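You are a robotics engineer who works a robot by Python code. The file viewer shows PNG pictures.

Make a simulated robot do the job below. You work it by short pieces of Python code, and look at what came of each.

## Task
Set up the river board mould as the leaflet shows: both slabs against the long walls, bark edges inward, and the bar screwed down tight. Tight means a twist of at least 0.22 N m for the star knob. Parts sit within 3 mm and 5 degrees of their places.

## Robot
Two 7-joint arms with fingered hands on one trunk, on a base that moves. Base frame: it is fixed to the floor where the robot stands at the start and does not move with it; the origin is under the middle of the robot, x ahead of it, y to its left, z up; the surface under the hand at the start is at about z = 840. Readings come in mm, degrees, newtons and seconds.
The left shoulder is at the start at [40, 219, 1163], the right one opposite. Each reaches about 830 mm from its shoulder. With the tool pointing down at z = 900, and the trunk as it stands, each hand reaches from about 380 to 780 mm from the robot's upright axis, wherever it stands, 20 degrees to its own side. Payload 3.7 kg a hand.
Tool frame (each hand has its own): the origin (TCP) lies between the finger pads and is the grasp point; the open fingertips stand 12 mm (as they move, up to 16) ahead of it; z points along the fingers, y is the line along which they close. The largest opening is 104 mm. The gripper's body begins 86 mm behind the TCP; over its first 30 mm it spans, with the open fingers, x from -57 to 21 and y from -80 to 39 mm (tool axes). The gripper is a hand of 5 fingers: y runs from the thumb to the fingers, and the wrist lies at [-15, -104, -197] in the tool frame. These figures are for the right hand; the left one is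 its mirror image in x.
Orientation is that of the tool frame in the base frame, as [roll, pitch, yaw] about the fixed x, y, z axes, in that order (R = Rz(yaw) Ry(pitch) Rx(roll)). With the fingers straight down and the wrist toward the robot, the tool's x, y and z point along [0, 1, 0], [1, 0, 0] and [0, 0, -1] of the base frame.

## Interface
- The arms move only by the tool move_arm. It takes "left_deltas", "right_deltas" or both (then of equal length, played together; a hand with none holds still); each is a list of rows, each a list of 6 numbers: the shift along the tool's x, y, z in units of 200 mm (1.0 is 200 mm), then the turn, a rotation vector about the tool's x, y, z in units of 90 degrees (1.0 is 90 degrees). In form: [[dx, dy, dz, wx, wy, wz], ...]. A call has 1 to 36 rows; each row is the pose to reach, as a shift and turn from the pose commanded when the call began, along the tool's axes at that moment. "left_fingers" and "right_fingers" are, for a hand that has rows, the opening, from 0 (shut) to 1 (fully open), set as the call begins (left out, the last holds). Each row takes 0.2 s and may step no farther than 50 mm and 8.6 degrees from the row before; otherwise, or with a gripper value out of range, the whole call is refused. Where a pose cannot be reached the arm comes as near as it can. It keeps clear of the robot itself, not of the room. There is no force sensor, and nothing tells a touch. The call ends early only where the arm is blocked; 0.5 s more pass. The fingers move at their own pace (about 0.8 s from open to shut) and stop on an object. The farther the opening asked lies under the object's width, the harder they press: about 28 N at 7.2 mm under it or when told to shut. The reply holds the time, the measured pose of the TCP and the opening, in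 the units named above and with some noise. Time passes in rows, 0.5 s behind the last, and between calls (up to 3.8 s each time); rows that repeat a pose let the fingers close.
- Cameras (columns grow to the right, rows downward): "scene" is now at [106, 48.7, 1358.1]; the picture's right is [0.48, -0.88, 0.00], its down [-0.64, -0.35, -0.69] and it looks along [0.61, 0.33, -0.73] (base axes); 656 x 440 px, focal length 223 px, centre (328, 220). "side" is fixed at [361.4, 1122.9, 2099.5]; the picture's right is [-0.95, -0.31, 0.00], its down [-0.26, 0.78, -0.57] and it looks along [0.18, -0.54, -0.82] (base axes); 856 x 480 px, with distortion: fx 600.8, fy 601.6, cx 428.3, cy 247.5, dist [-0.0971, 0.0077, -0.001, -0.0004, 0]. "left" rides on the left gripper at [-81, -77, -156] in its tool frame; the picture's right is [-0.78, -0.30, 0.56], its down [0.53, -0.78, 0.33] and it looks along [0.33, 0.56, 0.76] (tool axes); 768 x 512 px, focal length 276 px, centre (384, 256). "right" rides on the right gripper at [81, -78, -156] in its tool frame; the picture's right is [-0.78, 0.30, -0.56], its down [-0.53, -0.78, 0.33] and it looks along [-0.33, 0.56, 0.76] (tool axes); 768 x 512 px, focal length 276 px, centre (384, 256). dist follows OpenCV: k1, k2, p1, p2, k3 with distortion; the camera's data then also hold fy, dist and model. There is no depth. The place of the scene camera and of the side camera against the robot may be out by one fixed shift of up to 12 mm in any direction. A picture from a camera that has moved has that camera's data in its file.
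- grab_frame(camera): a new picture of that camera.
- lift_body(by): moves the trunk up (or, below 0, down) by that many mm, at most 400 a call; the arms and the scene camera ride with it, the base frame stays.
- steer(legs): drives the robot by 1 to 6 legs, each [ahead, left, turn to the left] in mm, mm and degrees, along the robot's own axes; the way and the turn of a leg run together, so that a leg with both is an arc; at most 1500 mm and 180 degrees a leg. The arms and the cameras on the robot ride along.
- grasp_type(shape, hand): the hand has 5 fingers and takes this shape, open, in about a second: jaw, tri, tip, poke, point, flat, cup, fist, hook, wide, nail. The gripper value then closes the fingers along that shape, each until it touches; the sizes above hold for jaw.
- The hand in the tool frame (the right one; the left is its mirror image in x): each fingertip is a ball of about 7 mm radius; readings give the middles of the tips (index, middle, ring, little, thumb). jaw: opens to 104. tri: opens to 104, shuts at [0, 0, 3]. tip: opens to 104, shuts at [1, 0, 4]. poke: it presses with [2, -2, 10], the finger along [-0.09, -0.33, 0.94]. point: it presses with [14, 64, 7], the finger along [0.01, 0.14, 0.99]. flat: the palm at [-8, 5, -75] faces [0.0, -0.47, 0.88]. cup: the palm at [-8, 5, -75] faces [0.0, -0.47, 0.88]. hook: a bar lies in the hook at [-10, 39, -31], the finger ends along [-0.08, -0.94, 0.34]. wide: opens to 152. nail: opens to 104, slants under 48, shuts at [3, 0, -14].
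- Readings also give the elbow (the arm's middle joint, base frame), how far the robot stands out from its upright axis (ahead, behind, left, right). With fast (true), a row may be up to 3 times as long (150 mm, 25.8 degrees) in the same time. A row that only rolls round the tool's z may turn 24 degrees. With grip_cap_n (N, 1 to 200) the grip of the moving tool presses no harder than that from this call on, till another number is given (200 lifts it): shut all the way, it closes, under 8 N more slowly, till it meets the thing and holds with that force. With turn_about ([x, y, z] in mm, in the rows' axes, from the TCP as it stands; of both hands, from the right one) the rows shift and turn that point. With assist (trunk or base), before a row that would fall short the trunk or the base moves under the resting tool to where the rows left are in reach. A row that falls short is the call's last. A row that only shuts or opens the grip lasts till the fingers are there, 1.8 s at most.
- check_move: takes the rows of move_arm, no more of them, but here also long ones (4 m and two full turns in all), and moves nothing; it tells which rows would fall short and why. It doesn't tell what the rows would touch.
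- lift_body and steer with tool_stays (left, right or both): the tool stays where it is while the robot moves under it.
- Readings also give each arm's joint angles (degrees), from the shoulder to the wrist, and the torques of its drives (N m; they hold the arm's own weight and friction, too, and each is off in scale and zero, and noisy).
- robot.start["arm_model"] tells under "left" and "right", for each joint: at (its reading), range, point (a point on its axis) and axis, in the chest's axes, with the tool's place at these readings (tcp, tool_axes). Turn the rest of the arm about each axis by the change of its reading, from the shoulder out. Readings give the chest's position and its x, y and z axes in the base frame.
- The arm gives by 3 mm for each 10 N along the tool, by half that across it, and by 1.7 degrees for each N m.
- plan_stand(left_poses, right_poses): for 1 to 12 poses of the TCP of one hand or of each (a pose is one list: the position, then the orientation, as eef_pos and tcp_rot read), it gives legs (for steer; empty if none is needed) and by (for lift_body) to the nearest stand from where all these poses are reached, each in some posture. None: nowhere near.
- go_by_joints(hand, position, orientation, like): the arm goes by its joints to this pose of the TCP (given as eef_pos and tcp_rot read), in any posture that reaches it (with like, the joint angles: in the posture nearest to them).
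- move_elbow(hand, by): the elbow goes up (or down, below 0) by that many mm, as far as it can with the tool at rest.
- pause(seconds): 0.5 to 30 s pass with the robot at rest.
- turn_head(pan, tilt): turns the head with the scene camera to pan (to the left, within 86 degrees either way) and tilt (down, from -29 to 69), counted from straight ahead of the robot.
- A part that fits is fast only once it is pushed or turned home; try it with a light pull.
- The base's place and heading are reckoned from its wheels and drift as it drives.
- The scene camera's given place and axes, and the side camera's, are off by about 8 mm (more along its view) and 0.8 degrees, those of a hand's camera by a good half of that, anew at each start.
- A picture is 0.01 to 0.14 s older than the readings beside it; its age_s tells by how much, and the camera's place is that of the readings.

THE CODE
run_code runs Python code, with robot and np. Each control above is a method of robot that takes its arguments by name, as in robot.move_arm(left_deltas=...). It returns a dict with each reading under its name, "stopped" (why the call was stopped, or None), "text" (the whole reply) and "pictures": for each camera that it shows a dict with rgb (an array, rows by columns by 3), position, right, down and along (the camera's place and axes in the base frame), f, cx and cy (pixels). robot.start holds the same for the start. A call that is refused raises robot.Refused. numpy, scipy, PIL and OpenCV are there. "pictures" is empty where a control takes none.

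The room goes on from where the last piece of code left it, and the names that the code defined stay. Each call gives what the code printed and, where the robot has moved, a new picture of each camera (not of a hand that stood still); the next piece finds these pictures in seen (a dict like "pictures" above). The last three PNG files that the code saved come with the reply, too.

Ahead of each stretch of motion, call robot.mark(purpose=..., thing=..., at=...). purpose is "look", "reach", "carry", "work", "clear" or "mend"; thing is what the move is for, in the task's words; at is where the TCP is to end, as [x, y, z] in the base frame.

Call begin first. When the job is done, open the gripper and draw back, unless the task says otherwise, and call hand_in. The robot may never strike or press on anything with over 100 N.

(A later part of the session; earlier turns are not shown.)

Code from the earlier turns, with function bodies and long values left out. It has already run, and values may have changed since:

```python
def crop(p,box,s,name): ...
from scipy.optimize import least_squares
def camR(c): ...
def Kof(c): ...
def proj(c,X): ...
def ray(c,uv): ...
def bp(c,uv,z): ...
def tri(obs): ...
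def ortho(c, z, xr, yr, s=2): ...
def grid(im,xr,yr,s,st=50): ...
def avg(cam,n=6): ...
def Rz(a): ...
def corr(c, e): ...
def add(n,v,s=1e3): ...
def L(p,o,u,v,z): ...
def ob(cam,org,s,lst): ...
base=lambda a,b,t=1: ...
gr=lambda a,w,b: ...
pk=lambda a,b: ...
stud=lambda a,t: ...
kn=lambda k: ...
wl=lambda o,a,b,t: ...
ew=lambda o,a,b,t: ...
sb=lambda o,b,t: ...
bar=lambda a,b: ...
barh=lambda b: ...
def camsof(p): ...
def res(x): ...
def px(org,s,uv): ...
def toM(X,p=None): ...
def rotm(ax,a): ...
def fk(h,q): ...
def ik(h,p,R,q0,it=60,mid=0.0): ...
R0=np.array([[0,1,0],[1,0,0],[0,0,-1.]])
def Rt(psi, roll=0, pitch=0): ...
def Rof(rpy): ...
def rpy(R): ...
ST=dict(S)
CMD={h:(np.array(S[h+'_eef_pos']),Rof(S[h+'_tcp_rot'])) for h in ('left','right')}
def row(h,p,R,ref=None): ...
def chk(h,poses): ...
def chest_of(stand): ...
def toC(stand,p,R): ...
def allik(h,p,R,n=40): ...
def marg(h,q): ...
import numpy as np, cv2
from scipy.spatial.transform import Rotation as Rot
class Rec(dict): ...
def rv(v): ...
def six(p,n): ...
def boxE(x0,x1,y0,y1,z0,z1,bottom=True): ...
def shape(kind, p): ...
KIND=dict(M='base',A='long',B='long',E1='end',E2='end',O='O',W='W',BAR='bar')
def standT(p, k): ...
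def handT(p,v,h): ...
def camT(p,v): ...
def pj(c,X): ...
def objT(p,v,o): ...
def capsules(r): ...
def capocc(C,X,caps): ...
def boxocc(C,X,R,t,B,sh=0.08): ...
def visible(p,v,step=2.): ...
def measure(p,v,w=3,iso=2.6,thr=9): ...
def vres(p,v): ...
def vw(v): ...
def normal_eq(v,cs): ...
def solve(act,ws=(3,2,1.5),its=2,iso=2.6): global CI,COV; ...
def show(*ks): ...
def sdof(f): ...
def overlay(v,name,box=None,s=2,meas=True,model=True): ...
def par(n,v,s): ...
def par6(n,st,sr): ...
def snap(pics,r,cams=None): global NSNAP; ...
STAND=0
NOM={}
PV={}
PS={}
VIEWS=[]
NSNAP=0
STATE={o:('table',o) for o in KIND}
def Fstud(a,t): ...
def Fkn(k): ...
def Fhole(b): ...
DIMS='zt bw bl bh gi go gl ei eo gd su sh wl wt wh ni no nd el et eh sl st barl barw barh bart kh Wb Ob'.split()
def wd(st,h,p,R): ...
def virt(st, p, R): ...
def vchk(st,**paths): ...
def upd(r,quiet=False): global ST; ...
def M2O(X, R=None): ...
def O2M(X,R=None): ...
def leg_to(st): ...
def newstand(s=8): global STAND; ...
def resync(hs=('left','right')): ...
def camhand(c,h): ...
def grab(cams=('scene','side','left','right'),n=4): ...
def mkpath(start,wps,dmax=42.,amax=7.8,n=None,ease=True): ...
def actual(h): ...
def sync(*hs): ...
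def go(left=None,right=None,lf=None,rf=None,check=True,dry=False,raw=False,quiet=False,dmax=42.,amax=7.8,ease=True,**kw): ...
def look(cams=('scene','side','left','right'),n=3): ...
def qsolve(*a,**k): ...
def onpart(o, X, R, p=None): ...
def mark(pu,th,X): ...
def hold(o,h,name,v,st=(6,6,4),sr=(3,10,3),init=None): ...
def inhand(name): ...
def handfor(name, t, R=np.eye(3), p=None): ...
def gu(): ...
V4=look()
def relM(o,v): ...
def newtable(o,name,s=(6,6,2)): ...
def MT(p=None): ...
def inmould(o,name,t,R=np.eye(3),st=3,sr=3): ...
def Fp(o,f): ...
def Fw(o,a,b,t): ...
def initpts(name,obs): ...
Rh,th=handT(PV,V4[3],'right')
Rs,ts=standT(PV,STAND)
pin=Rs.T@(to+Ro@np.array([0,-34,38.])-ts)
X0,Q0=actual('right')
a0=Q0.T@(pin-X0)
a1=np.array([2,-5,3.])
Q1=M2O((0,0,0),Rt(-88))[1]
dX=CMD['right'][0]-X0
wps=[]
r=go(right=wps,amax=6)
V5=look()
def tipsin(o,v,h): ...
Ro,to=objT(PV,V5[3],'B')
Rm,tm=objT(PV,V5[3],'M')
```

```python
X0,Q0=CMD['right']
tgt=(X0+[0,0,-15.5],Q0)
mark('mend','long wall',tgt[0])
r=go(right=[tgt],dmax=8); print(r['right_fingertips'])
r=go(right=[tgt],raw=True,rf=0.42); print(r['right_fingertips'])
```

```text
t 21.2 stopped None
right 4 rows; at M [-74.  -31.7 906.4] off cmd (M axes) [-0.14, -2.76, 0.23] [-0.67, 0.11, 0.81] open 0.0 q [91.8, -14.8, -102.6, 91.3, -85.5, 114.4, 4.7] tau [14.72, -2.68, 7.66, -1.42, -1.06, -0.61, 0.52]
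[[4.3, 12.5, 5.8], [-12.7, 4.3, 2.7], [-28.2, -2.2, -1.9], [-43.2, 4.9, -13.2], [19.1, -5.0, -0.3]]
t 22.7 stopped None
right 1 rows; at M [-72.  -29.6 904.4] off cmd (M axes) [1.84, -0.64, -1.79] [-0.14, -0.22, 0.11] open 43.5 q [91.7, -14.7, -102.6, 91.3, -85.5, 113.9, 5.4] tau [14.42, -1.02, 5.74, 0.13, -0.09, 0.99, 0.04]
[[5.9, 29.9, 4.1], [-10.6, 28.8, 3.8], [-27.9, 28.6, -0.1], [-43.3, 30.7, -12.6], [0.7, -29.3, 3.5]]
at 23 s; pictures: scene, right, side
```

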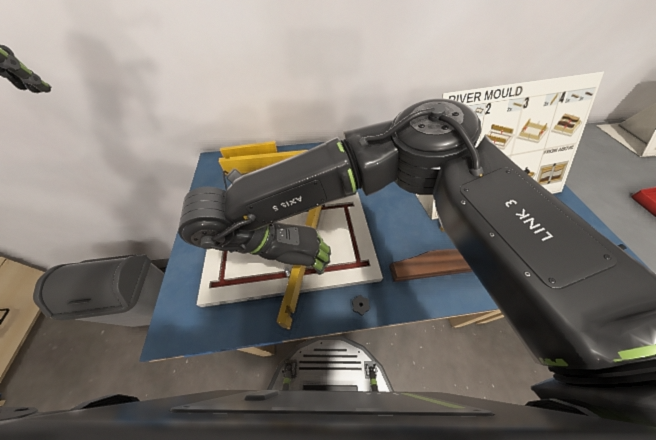

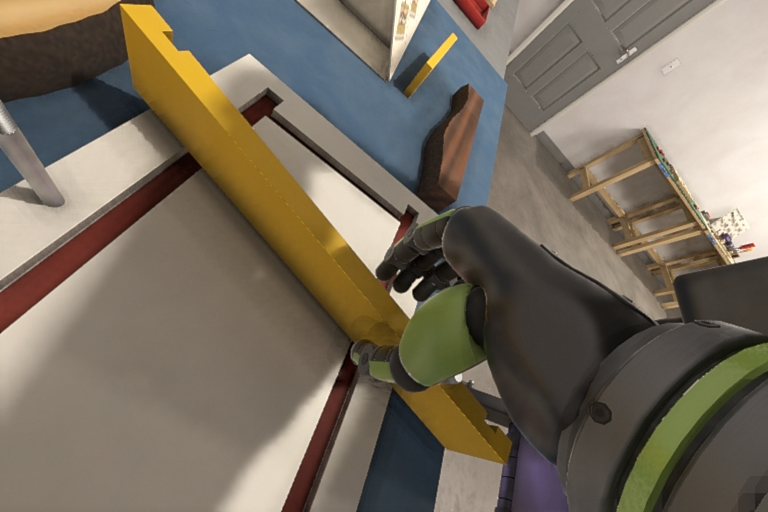

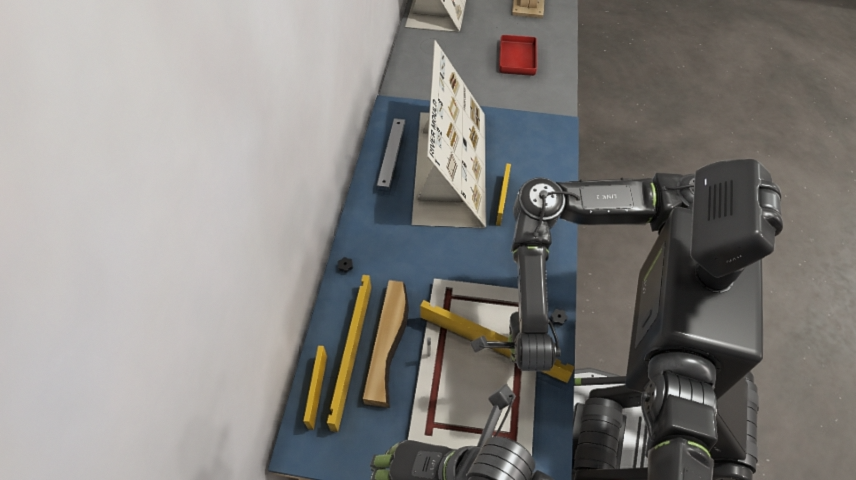

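```python
newtable('M','M3',(1.5,1.5,.5)); inmould('B','Bx3',(-32,-40,PV['bh']),Rz(-108),st=(10,10,.5),sr=(.1,.2,6))
V6=look()
initpts('Bx3',[(V6[3],(121,4),Fw('B',-1,1,1)),(V6[3],(152,5),Fw('B',1,1,1)),(V6[3],(134,84),Fw('B',-1,1,0)),(V6[3],(504,463),Fw('B',-1,-1,1)),(V6[3],(448,452),Fw('B',-1,-1,0)),(V6[1],(420.5,305),Fw('B',-1,1,1)),(V6[0],(279,327),Fw('B',-1,-1,1))])
PV['Bx33']=PV['Bx34']=PV['Bx32']=0
solve(V6,ws=(5,3,1.5)); y=relM('B',V6[3]); show('M2x','M2y','M2a','M3x','M3y','M3a','zt','right')
def atpart(o,v,X,R):
    Ro,to=objT(PV,v,o); Rs,ts=standT(PV,STAND); return Rs.T@(Ro@np.array(X,float)+to-ts),Rs.T@Ro@R
g=atpart('B',V6[3],(-3,20,38),Rt(180)); pre=atpart('B',V6[3],(-3,20,90),Rt(180)); print(O2M(*g))
sync('right'); X0,Q0=CMD['right']; m0=O2M(X0)
wps=[(X0+[0,0,45],Q0),M2O((-55,-36,975),Rt(-55)),M2O((-30,-42,975),Rt(15)),pre]
PP=go(right=wps,dry=True)
overlay(V6[3],'b.png',(0,0,600,512),2,meas=False)
```

```text
init [-1.   0.8 -0.3  1.7  0.3  0. ] res [ 0.1 -0.8  1.7 -0.5 -1.6  2.2  1.1  1.5 -1.3 -3.1  1.1  1.6 -1.5 -1.9]
  view 23 scene 401 med|r| 0.11 {'A': '8:0.12', 'B': '47:0.10', 'E1': '2:0.21', 'M': '275:0.10', 'W': '69:0.14'}
  view 24 side 1182 med|r| 0.09 {'A': '240:0.08', 'B': '89:0.09', 'BAR': '49:0.04', 'E1': '122:0.11', 'E2': '111:0.10', 'M': '362:0.09', 'O': '209:0.09'}
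  view 25 left 857 med|r| 0.08 {'A': '245:0.08', 'B': '33:0.18', 'E1': '97:0.14', 'M': '232:0.04', 'O': '250:0.09'}
  view 26 right 1876 med|r| 0.13 {'B': '487:0.10', 'E2': '168:0.20', 'M': '893:0.11', 'O': '60:0.31', 'W': '268:0.16'}
B in mould: [-28.57, -40.7, 21.39, -0.02, -0.1, -18.75] sd [0.19, 0.16, 0.19, 0.13, 0.07, 0.04]
M2x=429.95(0.38) M2y=571.91(0.33) M2a=10.01(0.05) M3x=430.23(0.38) M3y=571.68(0.33) M3a=9.99(0.04) zt=841.68(1.54) right0=0.16(0.84) right1=-1.23(0.53) right2=-1.71(1.19) right3=0.27(0.02) right4=0.10(0.02) right5=0.27(0.03)
(array([ -8.7, -44.3, 901.1]), array([[-0.9,  0.3,  0. ],
       [ 0.3,  0.9, -0. ],
       [-0. , -0. , -1. ]]))
23 rows: every row is in reach
at 23 s; pictures: scene, side, b.png
```

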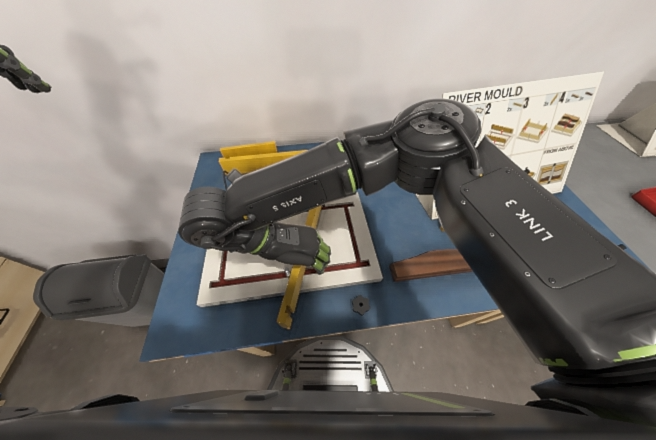

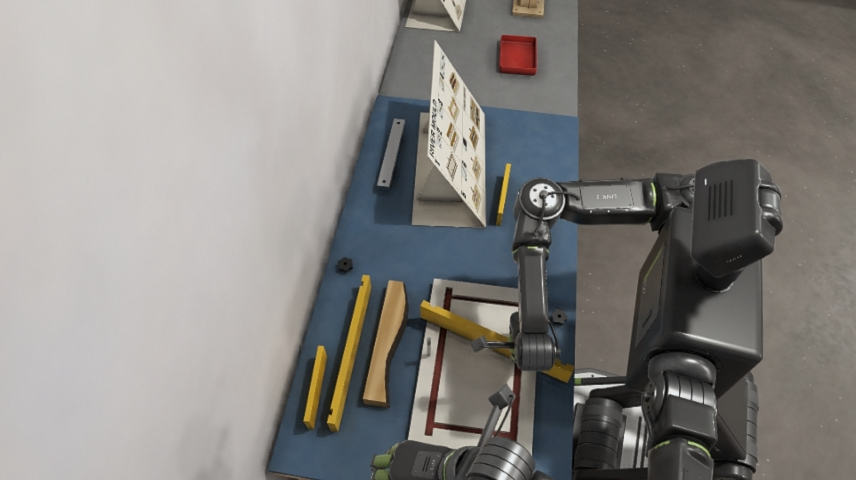

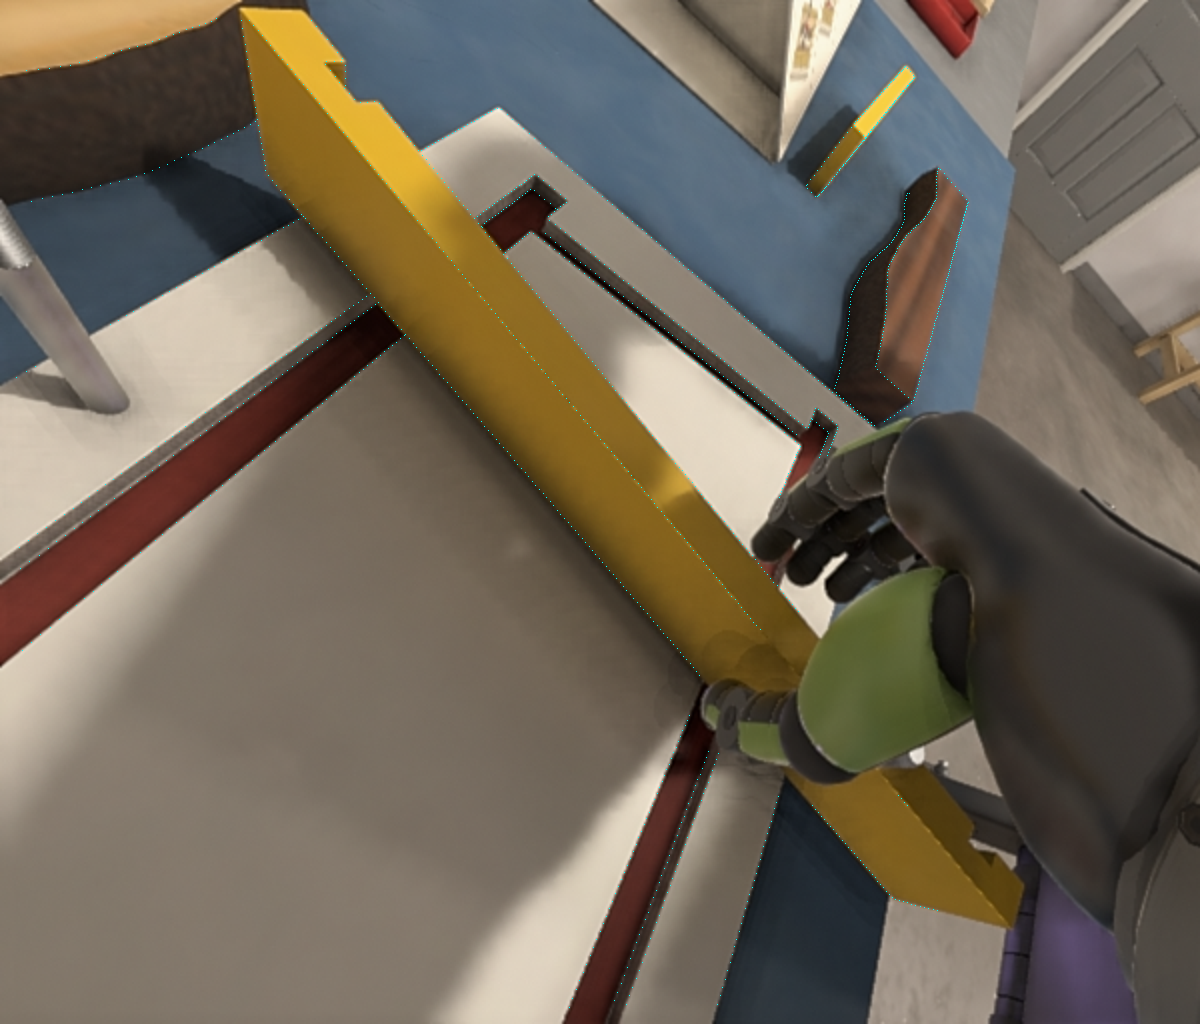

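```python
for k in PS:
    if k.startswith('n') and ('left' in k or 'right' in k): PS[k]=.5 if k[-1] in '012' else .1
def look(cams=('scene','side','left','right'),n=3):
    pics=grab(set(cams)|{'left','right'},n); vs=snap(pics,ST,cams)
    hd={h:camhand(pics[h],h) for h in('left','right')}
    for v in vs: v['hand']=hd
    for h in hd:
        for i in range(6): PS['n%d%s%d'%(NSNAP,h,i)]=[.5,.1][i//3]
    return vs
mark('mend','long wall',g[0])
r=go(right=wps,rf=0.42)
V7=look(('scene','side','right')); solve(V7,ws=(4,2,1.5)); qsolve([v for v in VIEWS if v['cam']=='right'],ws=(1.5,))
for s in range(1,NSNAP+1): show('n%dright'%s)
show('right','zt','M3x','M3y','M3a'); show(*DIMS)
```

```text
t 27.7 stopped None
right 23 rows; at M [ -9.8 -44.1 953.4] off cmd (M axes) [-1.03, 0.09, 0.33] [-0.19, 0.43, -0.31] open 43.4 q [98.8, 24.6, -102.0, 110.5, -89.8, 42.7, -172.5] tau [15.67, -1.44, 7.26, -0.42, -0.22, -0.41, 0.11]
  view 27 scene 906 med|r| 0.11 {'A': '87:0.10', 'B': '126:0.14', 'E1': '5:0.16', 'E2': '88:0.10', 'M': '382:0.09', 'O': '44:0.08', 'W': '174:0.20'}
  view 28 side 1257 med|r| 0.09 {'A': '240:0.08', 'B': '140:0.15', 'BAR': '49:0.04', 'E1': '121:0.10', 'E2': '14:0.08', 'M': '451:0.09', 'O': '209:0.08', 'W': '33:0.15'}
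  view 29 right 1493 med|r| 0.11 {'A': '20:0.08', 'B': '435:0.15', 'E1': '29:0.07', 'M': '1007:0.09', 'O': '2:0.17'}
n1right0=0.44(0.40) n1right1=-0.01(0.39) n1right2=-0.20(0.37) n1right3=-0.02(0.06) n1right4=-0.03(0.06) n1right5=-0.01(0.06)
n2right0=0.39(0.32) n2right1=0.20(0.33) n2right2=-0.05(0.28) n2right3=0.02(0.05) n2right4=-0.05(0.06) n2right5=-0.02(0.04)
n3right0=0.58(0.31) n3right1=-0.26(0.31) n3right2=-0.09(0.21) n3right3=0.01(0.05) n3right4=0.02(0.05) n3right5=0.01(0.04)
n4right0=-0.44(0.31) n4right1=-0.04(0.31) n4right2=-0.29(0.23) n4right3=0.02(0.05) n4right4=-0.02(0.05) n4right5=-0.00(0.04)
n5right0=-0.85(0.29) n5right1=0.02(0.30) n5right2=0.65(0.23) n5right3=-0.04(0.05) n5right4=-0.03(0.04) n5right5=-0.01(0.04)
n6right0=0.35(0.28) n6right1=0.35(0.29) n6right2=-0.82(0.21) n6right3=0.10(0.04) n6right4=0.00(0.05) n6right5=-0.03(0.04)
n7right0=-0.80(0.28) n7right1=-0.04(0.29) n7right2=0.67(0.21) n7right3=0.03(0.04) n7right4=-0.01(0.05) n7right5=0.00(0.04)
n8right0=0.04(0.38) n8right1=0.11(0.38) n8right2=0.23(0.20) n8right3=0.08(0.05) n8right4=0.02(0.05) n8right5=0.06(0.04)
right0=0.41(0.93) right1=-1.59(0.60) right2=-1.79(1.25) right3=0.24(0.05) right4=0.09(0.04) right5=0.28(0.06) zt=841.58(1.66) M3x=430.73(0.70) M3y=572.57(0.63) M3a=9.97(0.08)
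zt=841.58(1.66) bw=255.40(0.26) bl=399.45(0.40) bh=21.08(0.10) gi=79.36(0.08) go=96.45(0.10) gl=180.43(0.18) ei=149.28(0.15) eo=162.37(0.17) gd=8.77(0.08) su=111.61(0.57) sh=82.41(1.20) wl=359.49(0.37) wt=15.79(0.04) wh=55.18(0.11) ni=149.26(0.17) no=162.64(0.19) nd=6.05(0.06) el=170.27(0.25) et=11.84(0.08) eh=54.69(0.13) sl=297.76(0.30) st=33.27(0.10) barl=255.65(0.59) barw=31.63(0.12) barh=32.81(0.29) bart=15.64(0.15) kh=19.29(1.17) Wb=5.05(0.11) Ob=7.54(0.08)
at 28 s; pictures: scene, right, side
```

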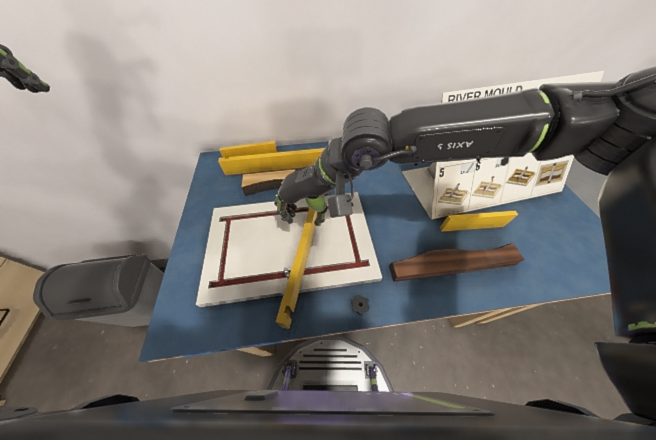

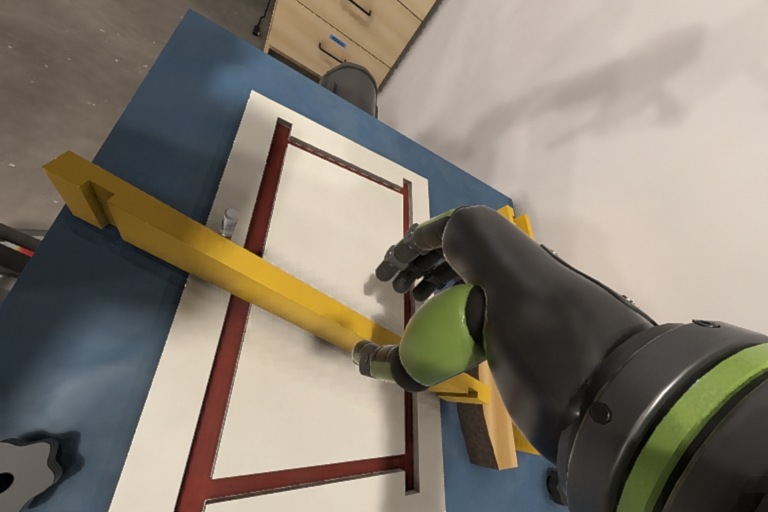

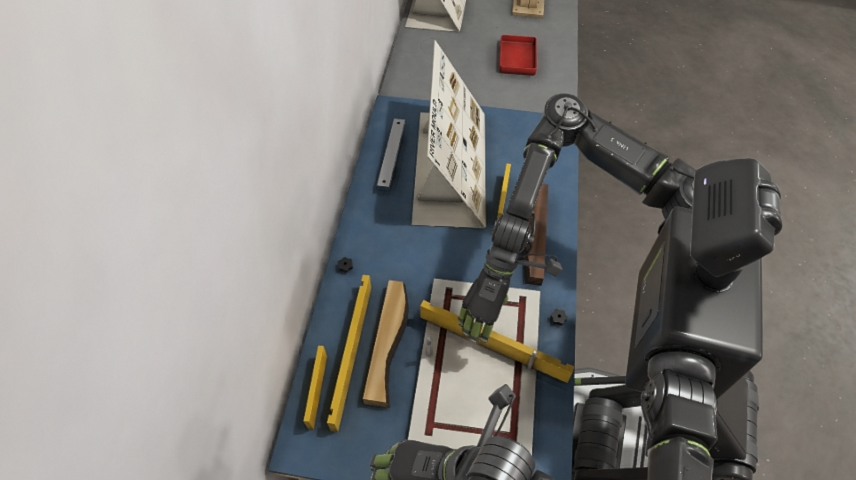

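```python
sync('right'); v=V7[-1]
def viewfix(v,h):
    # maps odometry poses from the fitted frame to the reported one at this view
    Rh,th=handT(PV,v,h); Rs,ts=standT(PV,STAND); Rf,tf=Rs.T@Rh,Rs.T@(th-ts); X,Q=v['hand'][h]; D=Q@Rf.T
    return lambda P_:(X+D@(P_[0]-tf),D@P_[1])
g=viewfix(v,'right')(atpart('B',v,(-3,20,38),Rt(180)))
r=go(right=[g],dmax=25)
r=go(right=[g],raw=True,rf=0.085); print(r['right_fingertips'])
V8=look(('scene','side','right')); hold('B','right','gB2',V8[-1],st=(5,5,3),sr=(2,8,5))
for v in V8: v['state']=dict(STATE)
solve(V8,ws=(7,4,2,1.5)); relM('B',V8[-1]); tipsin('B',V8[-1],'right')
overlay(V8[-1],'b.png',(0,0,600,512),2,meas=False)
```

```text
t 28.9 stopped None
right 4 rows; at M [ -9.  -44.8 900.3] off cmd (M axes) [-0.27, -0.31, -0.62] [-0.09, -0.01, -0.3] open 43.4 q [93.2, 23.6, -106.5, 109.2, -98.5, 38.0, -170.4] tau [16.01, -1.73, 7.08, 0.35, -0.26, -0.55, 0.05]
t 30.2 stopped None
right 1 rows; at M [ -9.8 -44.3 900.3] off cmd (M axes) [-1.07, 0.26, -0.66] [-0.16, 0.1, 0.17] open 15.3 q [93.2, 23.6, -106.5, 109.1, -97.9, 38.1, -171.3] tau [15.65, -1.6, 7.73, 0.39, -0.06, -0.6, 0.19]
[[6.3, 12.0, 2.8], [-11.1, 13.2, 2.9], [-27.1, 12.8, 0.7], [-42.7, 13.0, -11.8], [-0.1, -12.8, 2.1]]
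  view 30 scene 922 med|r| 0.10 {'A': '99:0.10', 'B': '104:0.13', 'E1': '6:0.21', 'E2': '88:0.09', 'M': '380:0.09', 'O': '69:0.10', 'W': '176:0.20'}
  view 31 side 1285 med|r| 0.08 {'A': '239:0.08', 'B': '137:0.13', 'BAR': '49:0.04', 'E1': '121:0.10', 'E2': '43:0.06', 'M': '464:0.09', 'O': '207:0.08', 'W': '25:0.09'}
  view 32 right 1566 med|r| 0.09 {'A': '73:0.07', 'B': '458:0.12', 'E1': '35:0.05', 'M': '994:0.08', 'O': '6:0.70'}
B in mould: [-28.23, -39.38, 21.78, -0.2, -0.09, -17.76] sd [0.16, 0.16, 0.29, 0.12, 0.1, 0.05]
  TCP [-0.5 20.6 36.8]  index [-12.6  14.5  33.9]  middle [-13.6  31.9  33.9]  ring [-12.9  47.9  36.1]  little [-12.9  63.5  48.6]  thumb [12.3 20.5 34.7]
  tool turn in part frame [179.1  -0.    0.1]
at 30 s; pictures: scene, right, side, b.png
```

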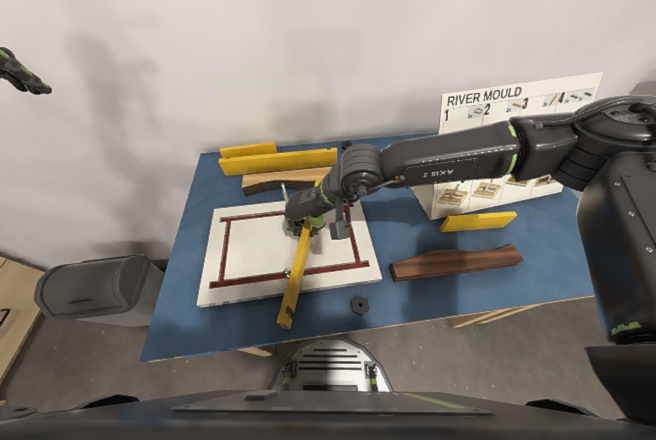

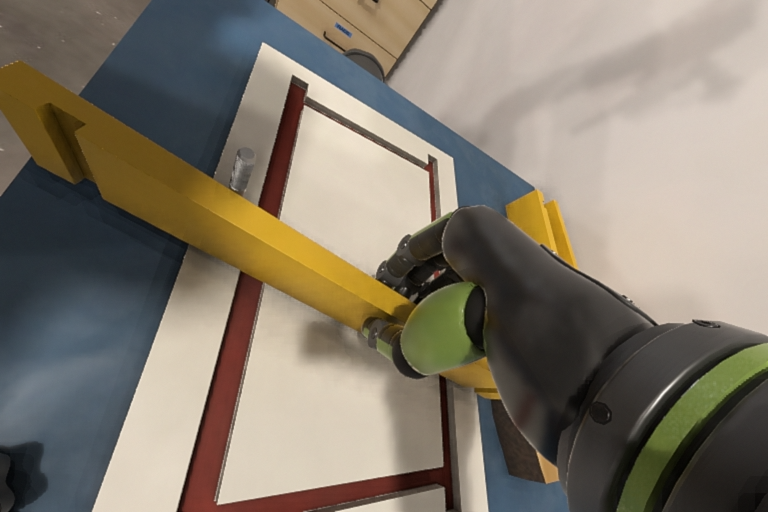

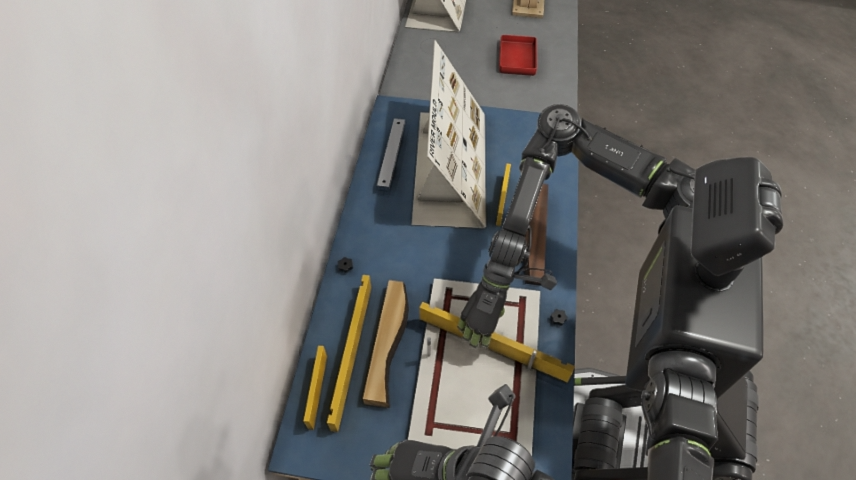

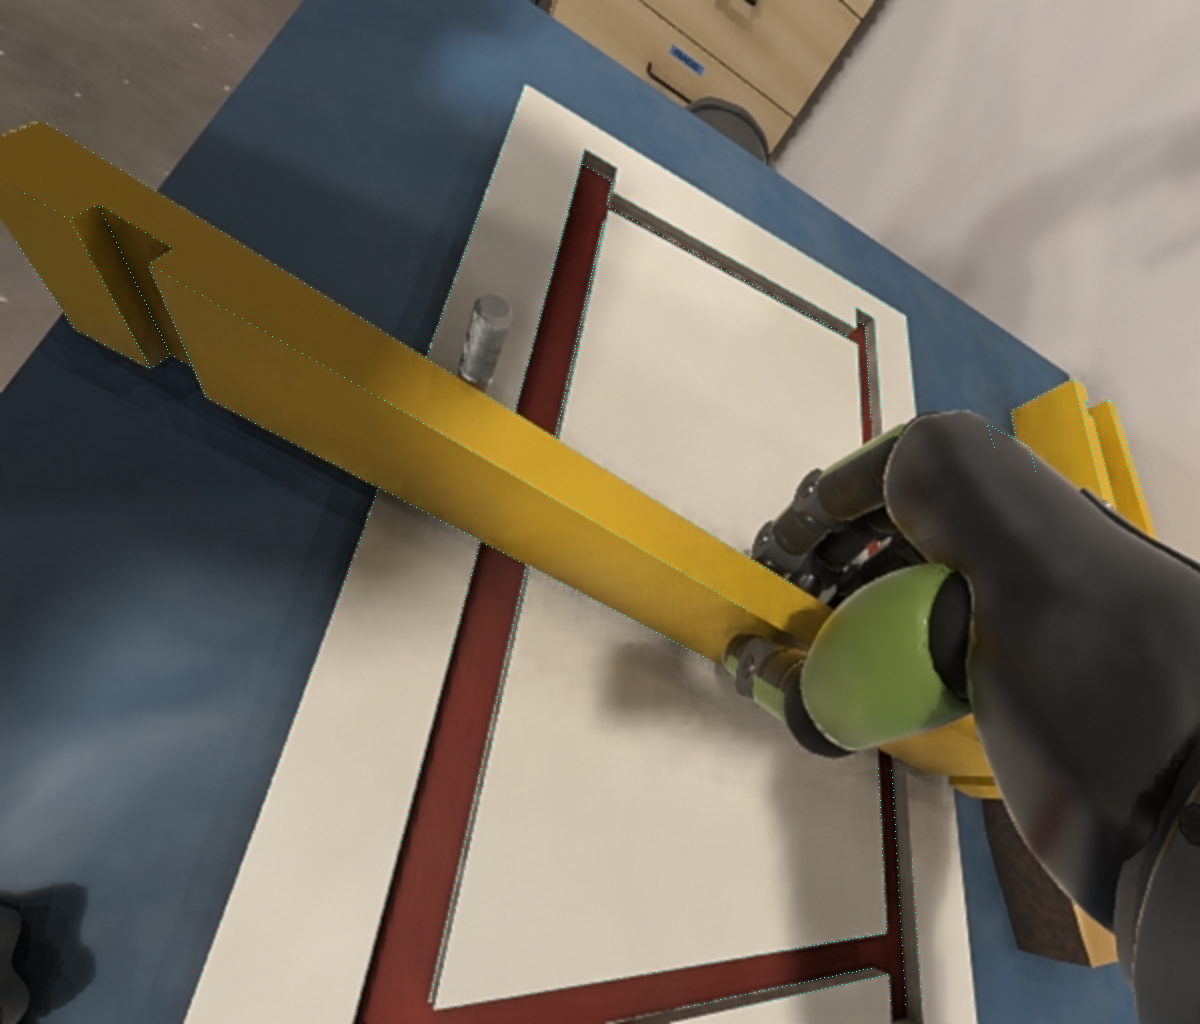

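```python
X0,Q0=CMD['right']; dM=lambda *d: M2O(d)-M2O((0,0,0))
mark('carry','long wall',M2O((gu(),-20,PV['zt']+PV['bh']-PV['gd']+37)))
r=go(right=[(X0+dM(-1,-4,6),Q0),(X0+dM(6,-12,22),Q0)],dmax=10); print(r['right_fingertips'])
NREG=[0]
def remeasure(o,h,cams,st=2,sr=(4,4,4),ws=(8,5,3,1.5),ov=True,newM=False):
    NREG[0]+=1
    if newM: newtable('M','M_%d'%NREG[0],(1.5,1.5,.4))
    vs=look(cams); v=[v for v in vs if v['cam']==h][0]
    hold(o,h,'g%s_%d_'%(o,NREG[0]),v,st=st,sr=sr)
    for w in vs: w['state']=dict(STATE)
    solve(vs,ws=ws); y=relM(o,v); tipsin(o,v,h)
    if ov: overlay(v,'b.png',(0,0,600,512) if h=='right' else (168,0,768,512),2,meas=False)
    return v,y
v,y=remeasure('B','right',('scene','side','right'))
```

```text
Traceback (most recent call last):
  File "code28", line 4, in <module>
    r=go(right=[(X0+dM(-1,-4,6),Q0),(X0+dM(6,-12,22),Q0)],dmax=10); print(r['right_fingertips'])
  File "code16", line 28, in go
    if 'fall short' in t: raise Exception(t)
                          ^^^^^^^^^^^^^^^^^^
Exception: right hand would fall short: row 4, 5 (row 4: joint 7 at its end (1 is at the shoulder); short by 5.0 mm and 0.0 degrees; another posture of the arm reaches the last pose; with assist the robot looks for a place from which the rows are in reach)
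at 30 s; pictures: scene, side
```

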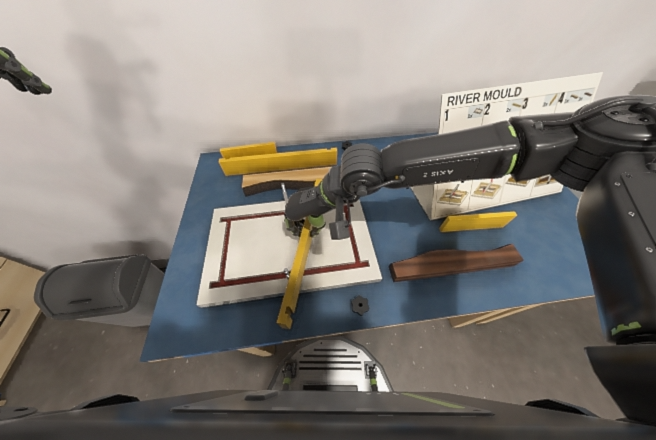

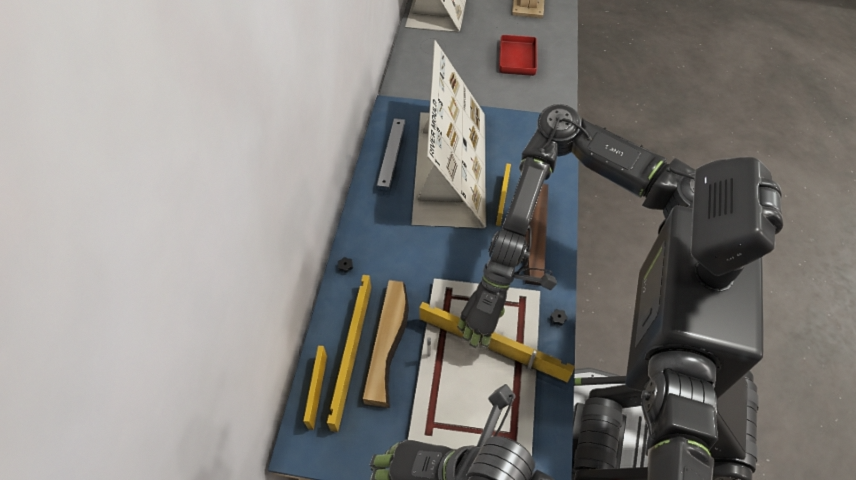

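```python
NREG=[0]
def remeasure(o,h,cams,st=2,sr=(4,4,4),ws=(8,5,3,1.5),ov=True,newM=False):
    NREG[0]+=1
    if newM: newtable('M','M_%d'%NREG[0],(1.5,1.5,.4))
    vs=look(cams); v=[v for v in vs if v['cam']==h][0]
    hold(o,h,'g%s_%d_'%(o,NREG[0]),v,st=st,sr=sr)
    for w in vs: w['state']=dict(STATE)
    solve(vs,ws=ws); y=relM(o,v); tipsin(o,v,h)
    if ov: overlay(v,'b.png',(0,0,600,512) if h=='right' else (168,0,768,512),2,meas=False)
    return v,y
r=go(right=[(X0+dM(-1,-5,7),Rz(-1)@Q0),(X0+dM(14,-22,25),Rz(-5)@Q0)],dmax=12); print(r['right_fingertips'])
v,y=remeasure('B','right',('scene','side','right'))
```

```text
t 31.6 stopped None
right 5 rows; at M [  5.2 -67.7 924.7] off cmd (M axes) [-0.46, -1.06, -1.2] [-0.22, -0.33, 0.29] open 13.8 q [96.1, 27.4, -105.0, 110.3, -96.5, 40.2, -169.0] tau [17.49, -1.15, 8.34, 0.0, -0.26, -0.86, 0.22]
[[4.7, 12.3, 2.9], [-11.1, 13.2, 2.9], [-26.3, 12.0, 0.0], [-42.3, 12.2, -11.1], [1.3, -12.4, 2.1]]
  view 33 scene 916 med|r| 0.12 {'A': '99:0.11', 'B': '120:0.35', 'E1': '6:0.20', 'E2': '84:0.09', 'M': '374:0.09', 'O': '62:0.10', 'W': '171:0.19'}
  view 34 side 1179 med|r| 0.09 {'A': '240:0.08', 'B': '59:0.50', 'BAR': '49:0.04', 'E1': '121:0.10', 'E2': '14:0.06', 'M': '457:0.09', 'O': '207:0.08', 'W': '32:0.11'}
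  view 35 right 1741 med|r| 0.10 {'A': '85:0.08', 'B': '402:0.26', 'E1': '78:0.07', 'M': '1162:0.08', 'O': '14:0.05'}
B in mould: [-17.43, -56.13, 44.19, 0.14, -0.14, -22.54] sd [0.4, 0.33, 0.5, 0.26, 0.26, 0.15]
  TCP [ 1.4 25.7 39.1]  index [-10.9  21.3  36.1]  middle [-11.6  37.1  36.2]  ring [-10.1  52.2  39.2]  little [-10.2  68.1  50.4]  thumb [13.8 24.3 37.1]
  tool turn in part frame [179.1  -0.4   0.4]
at 32 s; pictures: scene, right, side, b.png
```

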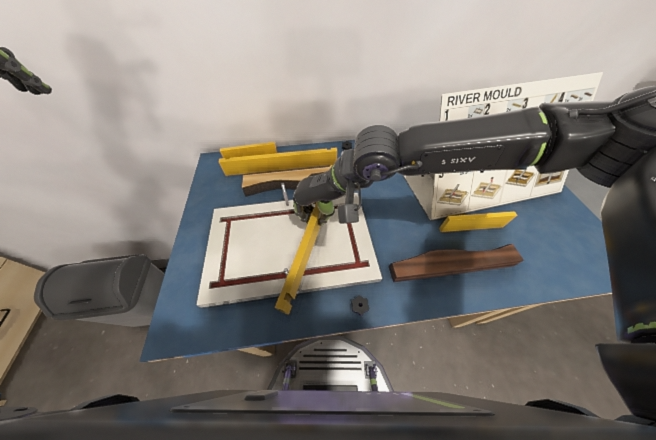

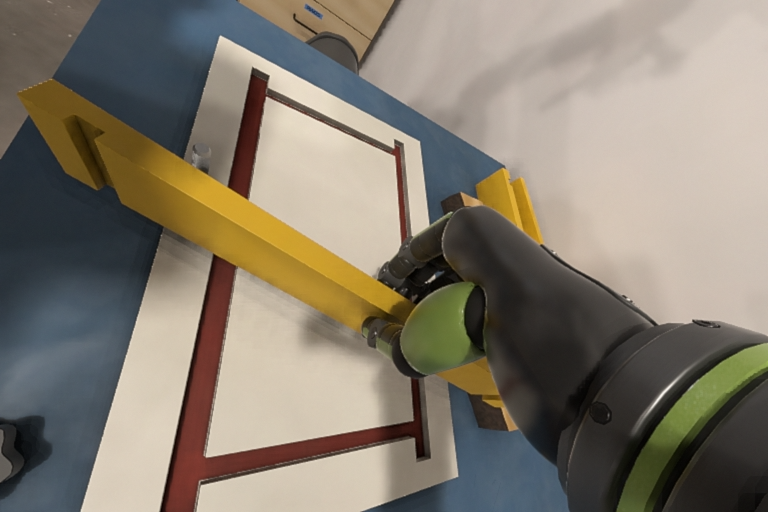

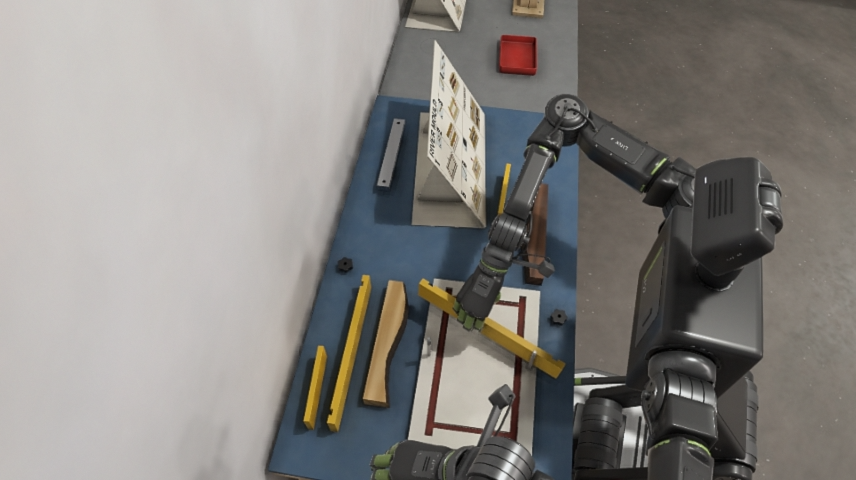

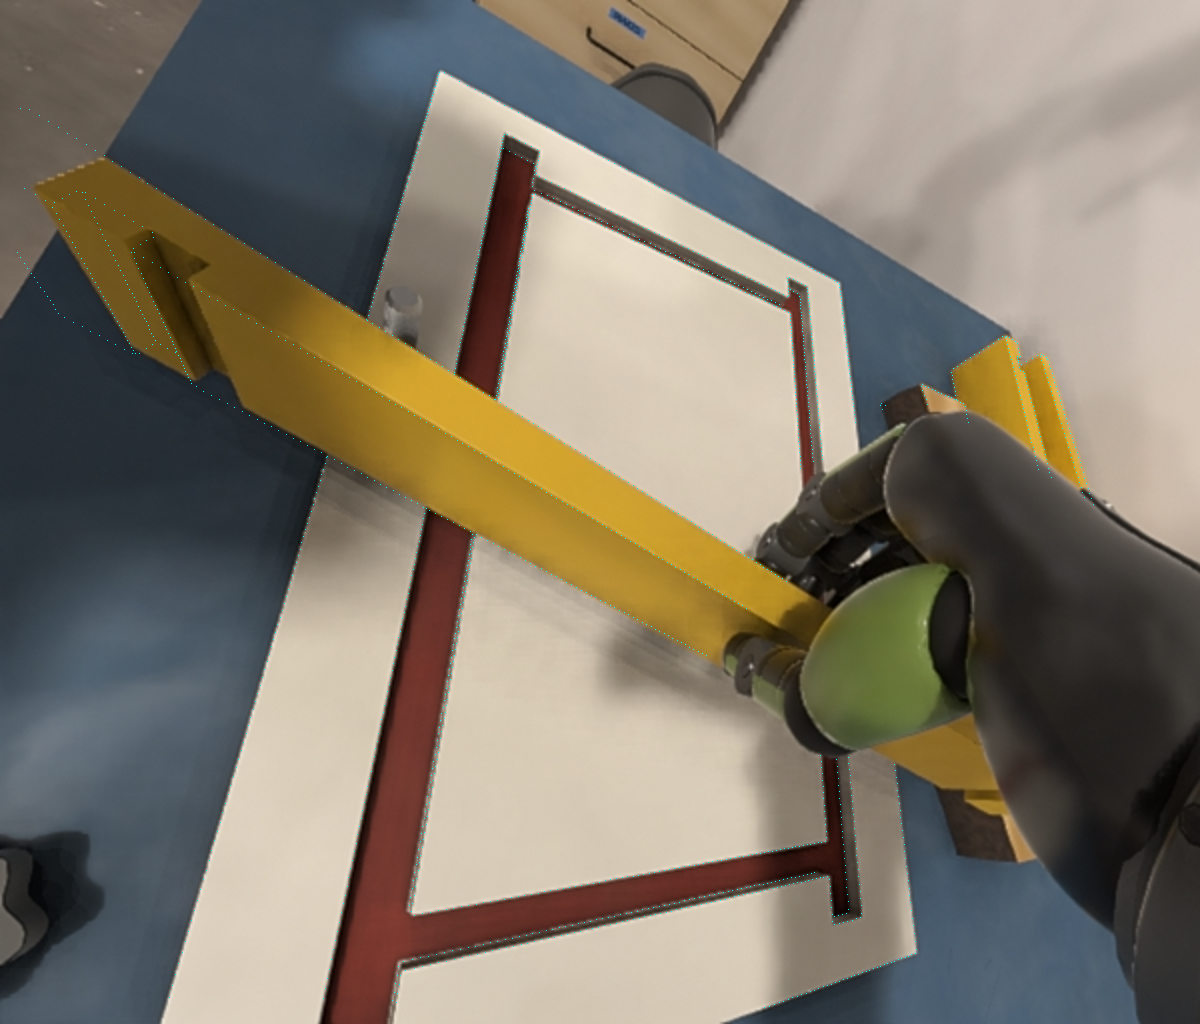

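```python
def edgemap(v):
    if 'EM' not in v:
        g=cv2.GaussianBlur(v['c']['rgb'].astype(np.float32),(0,0),1.0)
        v['EM']=(cv2.Sobel(g,cv2.CV_32F,1,0)/8,cv2.Sobel(g,cv2.CV_32F,0,1)/8)
    return v['EM']
def coarse(o,vs,droop=np.arange(-16,16.1,1),yaw=np.arange(-8,8.1,.5),tilt=(-4,-2,0,2,4),piv=(0,0,3),dy=(0,)):
    s=vs[0]['state'][o]; name=s[2]; Ri,ti=inhand(name); piv=np.array(piv,float); data=[]
    for v in vs:
        O,I,Sv,uv,N=visible(PV,v,4); m=O==o
        if m.sum()<5: continue
        E=np.array(shape(KIND[o],PV)[0],float)[I[m]]; X=E[:,0]+Sv[m,None]*(E[:,1]-E[:,0]); w=np.ones(m.sum())
        for k in np.unique(I[m]): mm=I[m]==k; w[mm]=min(1,(8/mm.sum())**.6)
        data.append((v,camT(PV,v),handT(PV,v,s[1]),X,N[m],w,edgemap(v)))
    best=[]
    for a in droop:
        for b in yaw:
            for c in tilt:
              for d in dy:
                D=rv((c,a,b)); R=D@Ri; t=piv+D@(ti-piv)+[0,d,0]; sc=0
                for v,cam,(Rh,th),X,N,w,(gx,gy) in data:
                    uv=pj(cam,(X@R.T+t)@Rh.T+th); H,W=gx.shape[:2]; i=np.clip(uv[:,1].astype(int),0,H-1); j=np.clip(uv[:,0].astype(int),0,W-1)
                    sc+=(w*np.minimum(np.linalg.norm(gx[i,j]*N[:,:1]+gy[i,j]*N[:,1:],axis=1),12)).sum()
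                best.append((sc,a,b,c,d))
    sc,a,b,c,d=max(best); D=rv((c,a,b)); NOM[name]=(D@Ri,piv+D@(ti-piv)+[0,d,0])
    for i in range(6): PV[name+str(i)]=0.
    print('  coarse: droop',a,'yaw',b,'tilt',c,'dy',d)
vs=VIEWS[-3:]; nm=STATE['B'][2]
for i in range(6): PV[nm+str(i)]=0.
coarse('B',vs); solve(vs,ws=(3,2,1.5)); relM('B',vs[-1]); tipsin('B',vs[-1],'right')
overlay(vs[-1],'b.png',(0,0,600,512),2,meas=False)
def remeasure(o,h,cams,st=1.5,sr=(2,2,2),ws=(3,2,1.5),ov=True,newM=False,cs=True,**ck):
    NREG[0]+=1
    if newM: newtable('M','M_%d'%NREG[0],(1.5,1.5,.4))
    vs=look(cams); v=[v for v in vs if v['cam']==h][0]
    hold(o,h,'g%s_%d_'%(o,NREG[0]),v,st=st,sr=sr)
    for w in vs: w['state']=dict(STATE)
    if cs: coarse(o,vs,**ck)
    solve(vs,ws=ws); y=relM(o,v); tipsin(o,v,h)
    if ov: overlay(v,'b.png',(0,0,600,512) if h=='right' else (168,0,768,512),2,meas=False)
    return v,y
```

```text
coarse: droop -4.0 yaw 2.5 tilt 0 dy 0
  view 33 scene 900 med|r| 0.10 {'A': '99:0.11', 'B': '109:0.09', 'E1': '6:0.20', 'E2': '84:0.09', 'M': '370:0.09', 'O': '62:0.10', 'W': '170:0.19'}
  view 34 side 1266 med|r| 0.08 {'A': '239:0.08', 'B': '140:0.07', 'BAR': '49:0.04', 'E1': '121:0.10', 'E2': '12:0.05', 'M': '465:0.09', 'O': '207:0.08', 'W': '33:0.11'}
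  view 35 right 1863 med|r| 0.09 {'A': '84:0.07', 'B': '527:0.11', 'E1': '76:0.07', 'M': '1164:0.08', 'O': '12:0.04'}
B in mould: [-10.47, -60.47, 45.29, -1.36, -3.96, -24.83] sd [0.16, 0.17, 0.29, 0.11, 0.1, 0.05]
  TCP [-0.1 20.4 37.5]  index [-12.3  15.2  35. ]  middle [-13.6  30.9  34. ]  ring [-12.7  46.3  35.9]  little [-13.3  63.   46. ]  thumb [12.3 19.2 35.4]
  tool turn in part frame [-178.6    3.6   -0.4]
at 32 s; pictures: b.png
```

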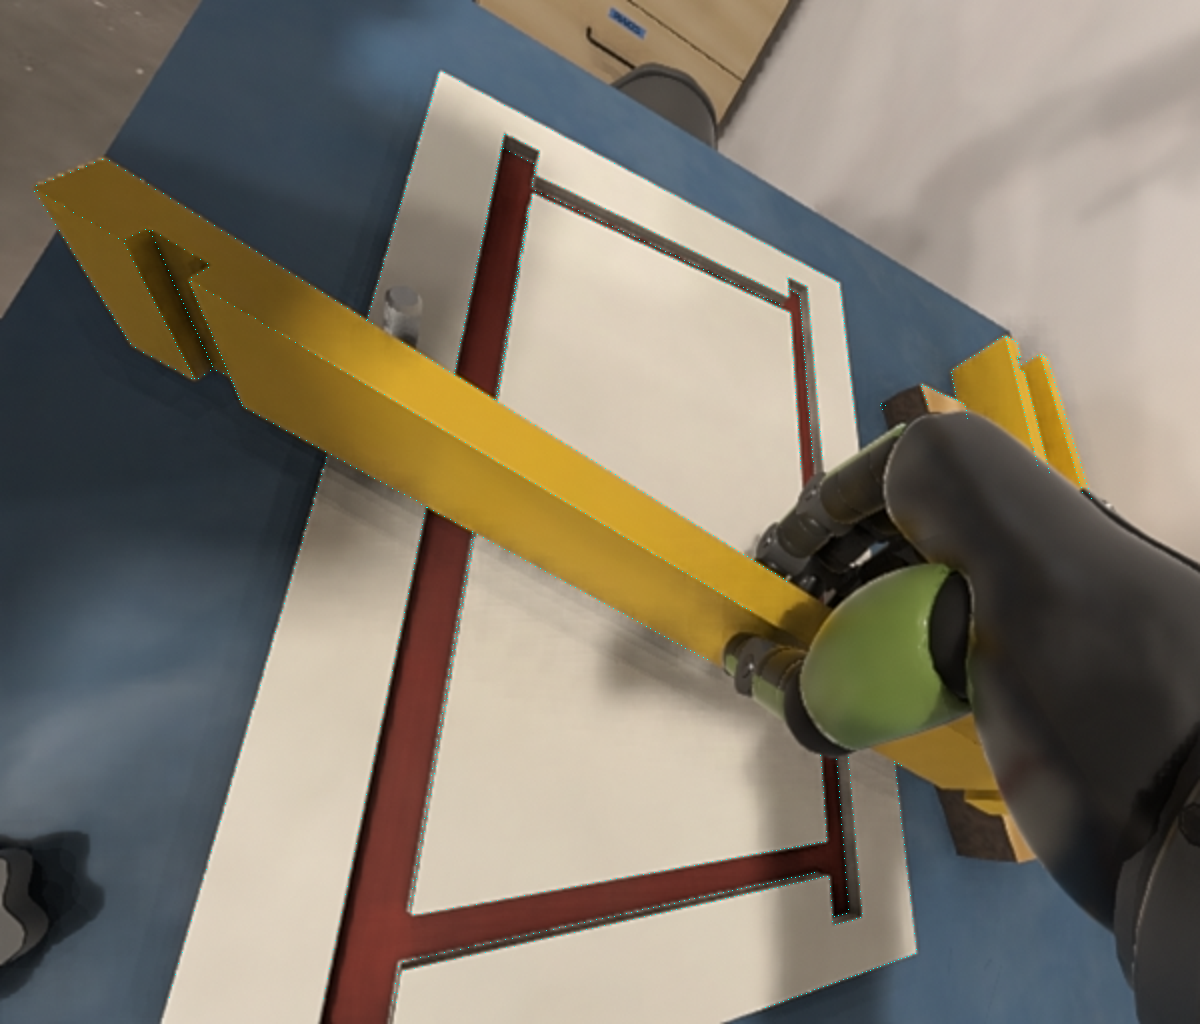

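```python
nm=STATE['B'][2]; sync('right'); bh=PV['bh']
wps=[handfor(nm,(35,-78,bh+42),Rz(-117)),handfor(nm,(78,-82,bh+50),Rz(-128)),handfor(nm,(82,-50,bh+45),Rz(-158)),handfor(nm,(gu()-1,-8,bh+26),Rz(-178)),handfor(nm,(gu(),0,bh+9),Rz(-180))]
r=go(right=wps,dmax=30,amax=6); print(r['right_fingertips'])
v,y=remeasure('B','right',('scene','side','left','right'),droop=np.arange(-8,8.1,1),yaw=np.arange(-4,4.1,.5),tilt=(-2,0,2))
```

```text
Traceback (most recent call last):
  File "code31", line 4, in <module>
    r=go(right=wps,dmax=30,amax=6); print(r['right_fingertips'])
  File "code16", line 28, in go
    if 'fall short' in t: raise Exception(t)
                          ^^^^^^^^^^^^^^^^^^
Exception: right hand would fall short: row 1, 2, 3, 4 (row 1: joint 7 at its end (1 is at the shoulder); short by 6.0 mm and 1.0 degrees; another posture of the arm reaches the last pose; with assist the robot looks for a place from which the rows are in reach)
at 32 s; pictures: scene, side
```

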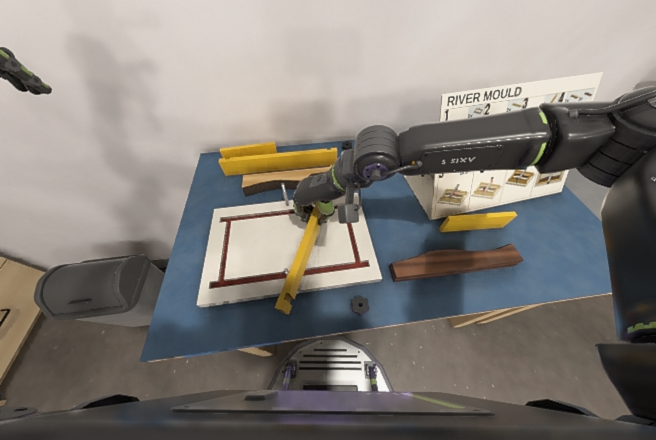

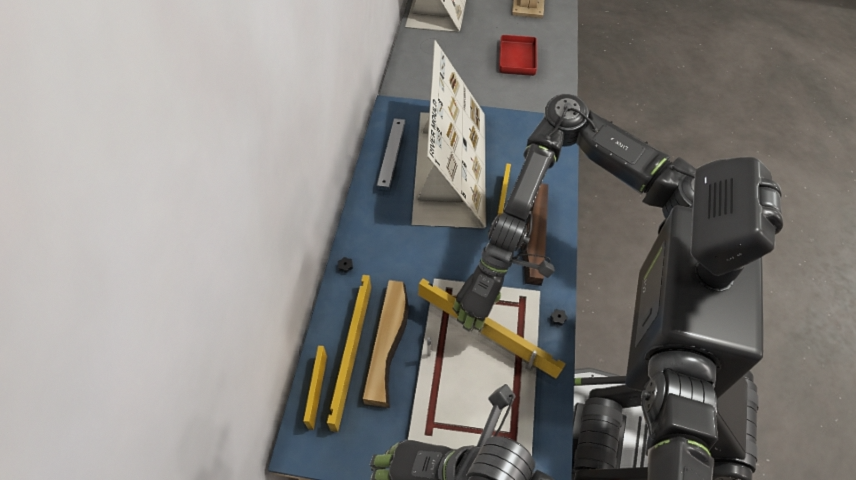

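```python
Rw=rv((-1.36,-3.96,0))@Rz(-114.8)
wps=[handfor(nm,(8,-104,bh+36),Rz(-3)@Rw),handfor(nm,(68,-115,bh+52),Rz(-8)@Rw)]
r=go(right=wps,dmax=24,amax=6); print(r['right_fingertips'])
v,y=remeasure('B','right',('scene','side','left','right'),droop=np.arange(-16,8.1,1),yaw=np.arange(-4,12.1,.5),tilt=(-2,0,2))
```

```text
Traceback (most recent call last):
  File "code32", line 4, in <module>
    r=go(right=wps,dmax=24,amax=6); print(r['right_fingertips'])
  File "code16", line 28, in go
    if 'fall short' in t: raise Exception(t)
                          ^^^^^^^^^^^^^^^^^^
Exception: right hand would fall short: row 3, 4, 5, 6, 7 (row 3: joint 7 at its end (1 is at the shoulder); short by 20.0 mm and 1.0 degrees; another posture of the arm reaches the last pose; with assist the robot looks for a place from which the rows are in reach)
at 32 s; pictures: scene, side
```

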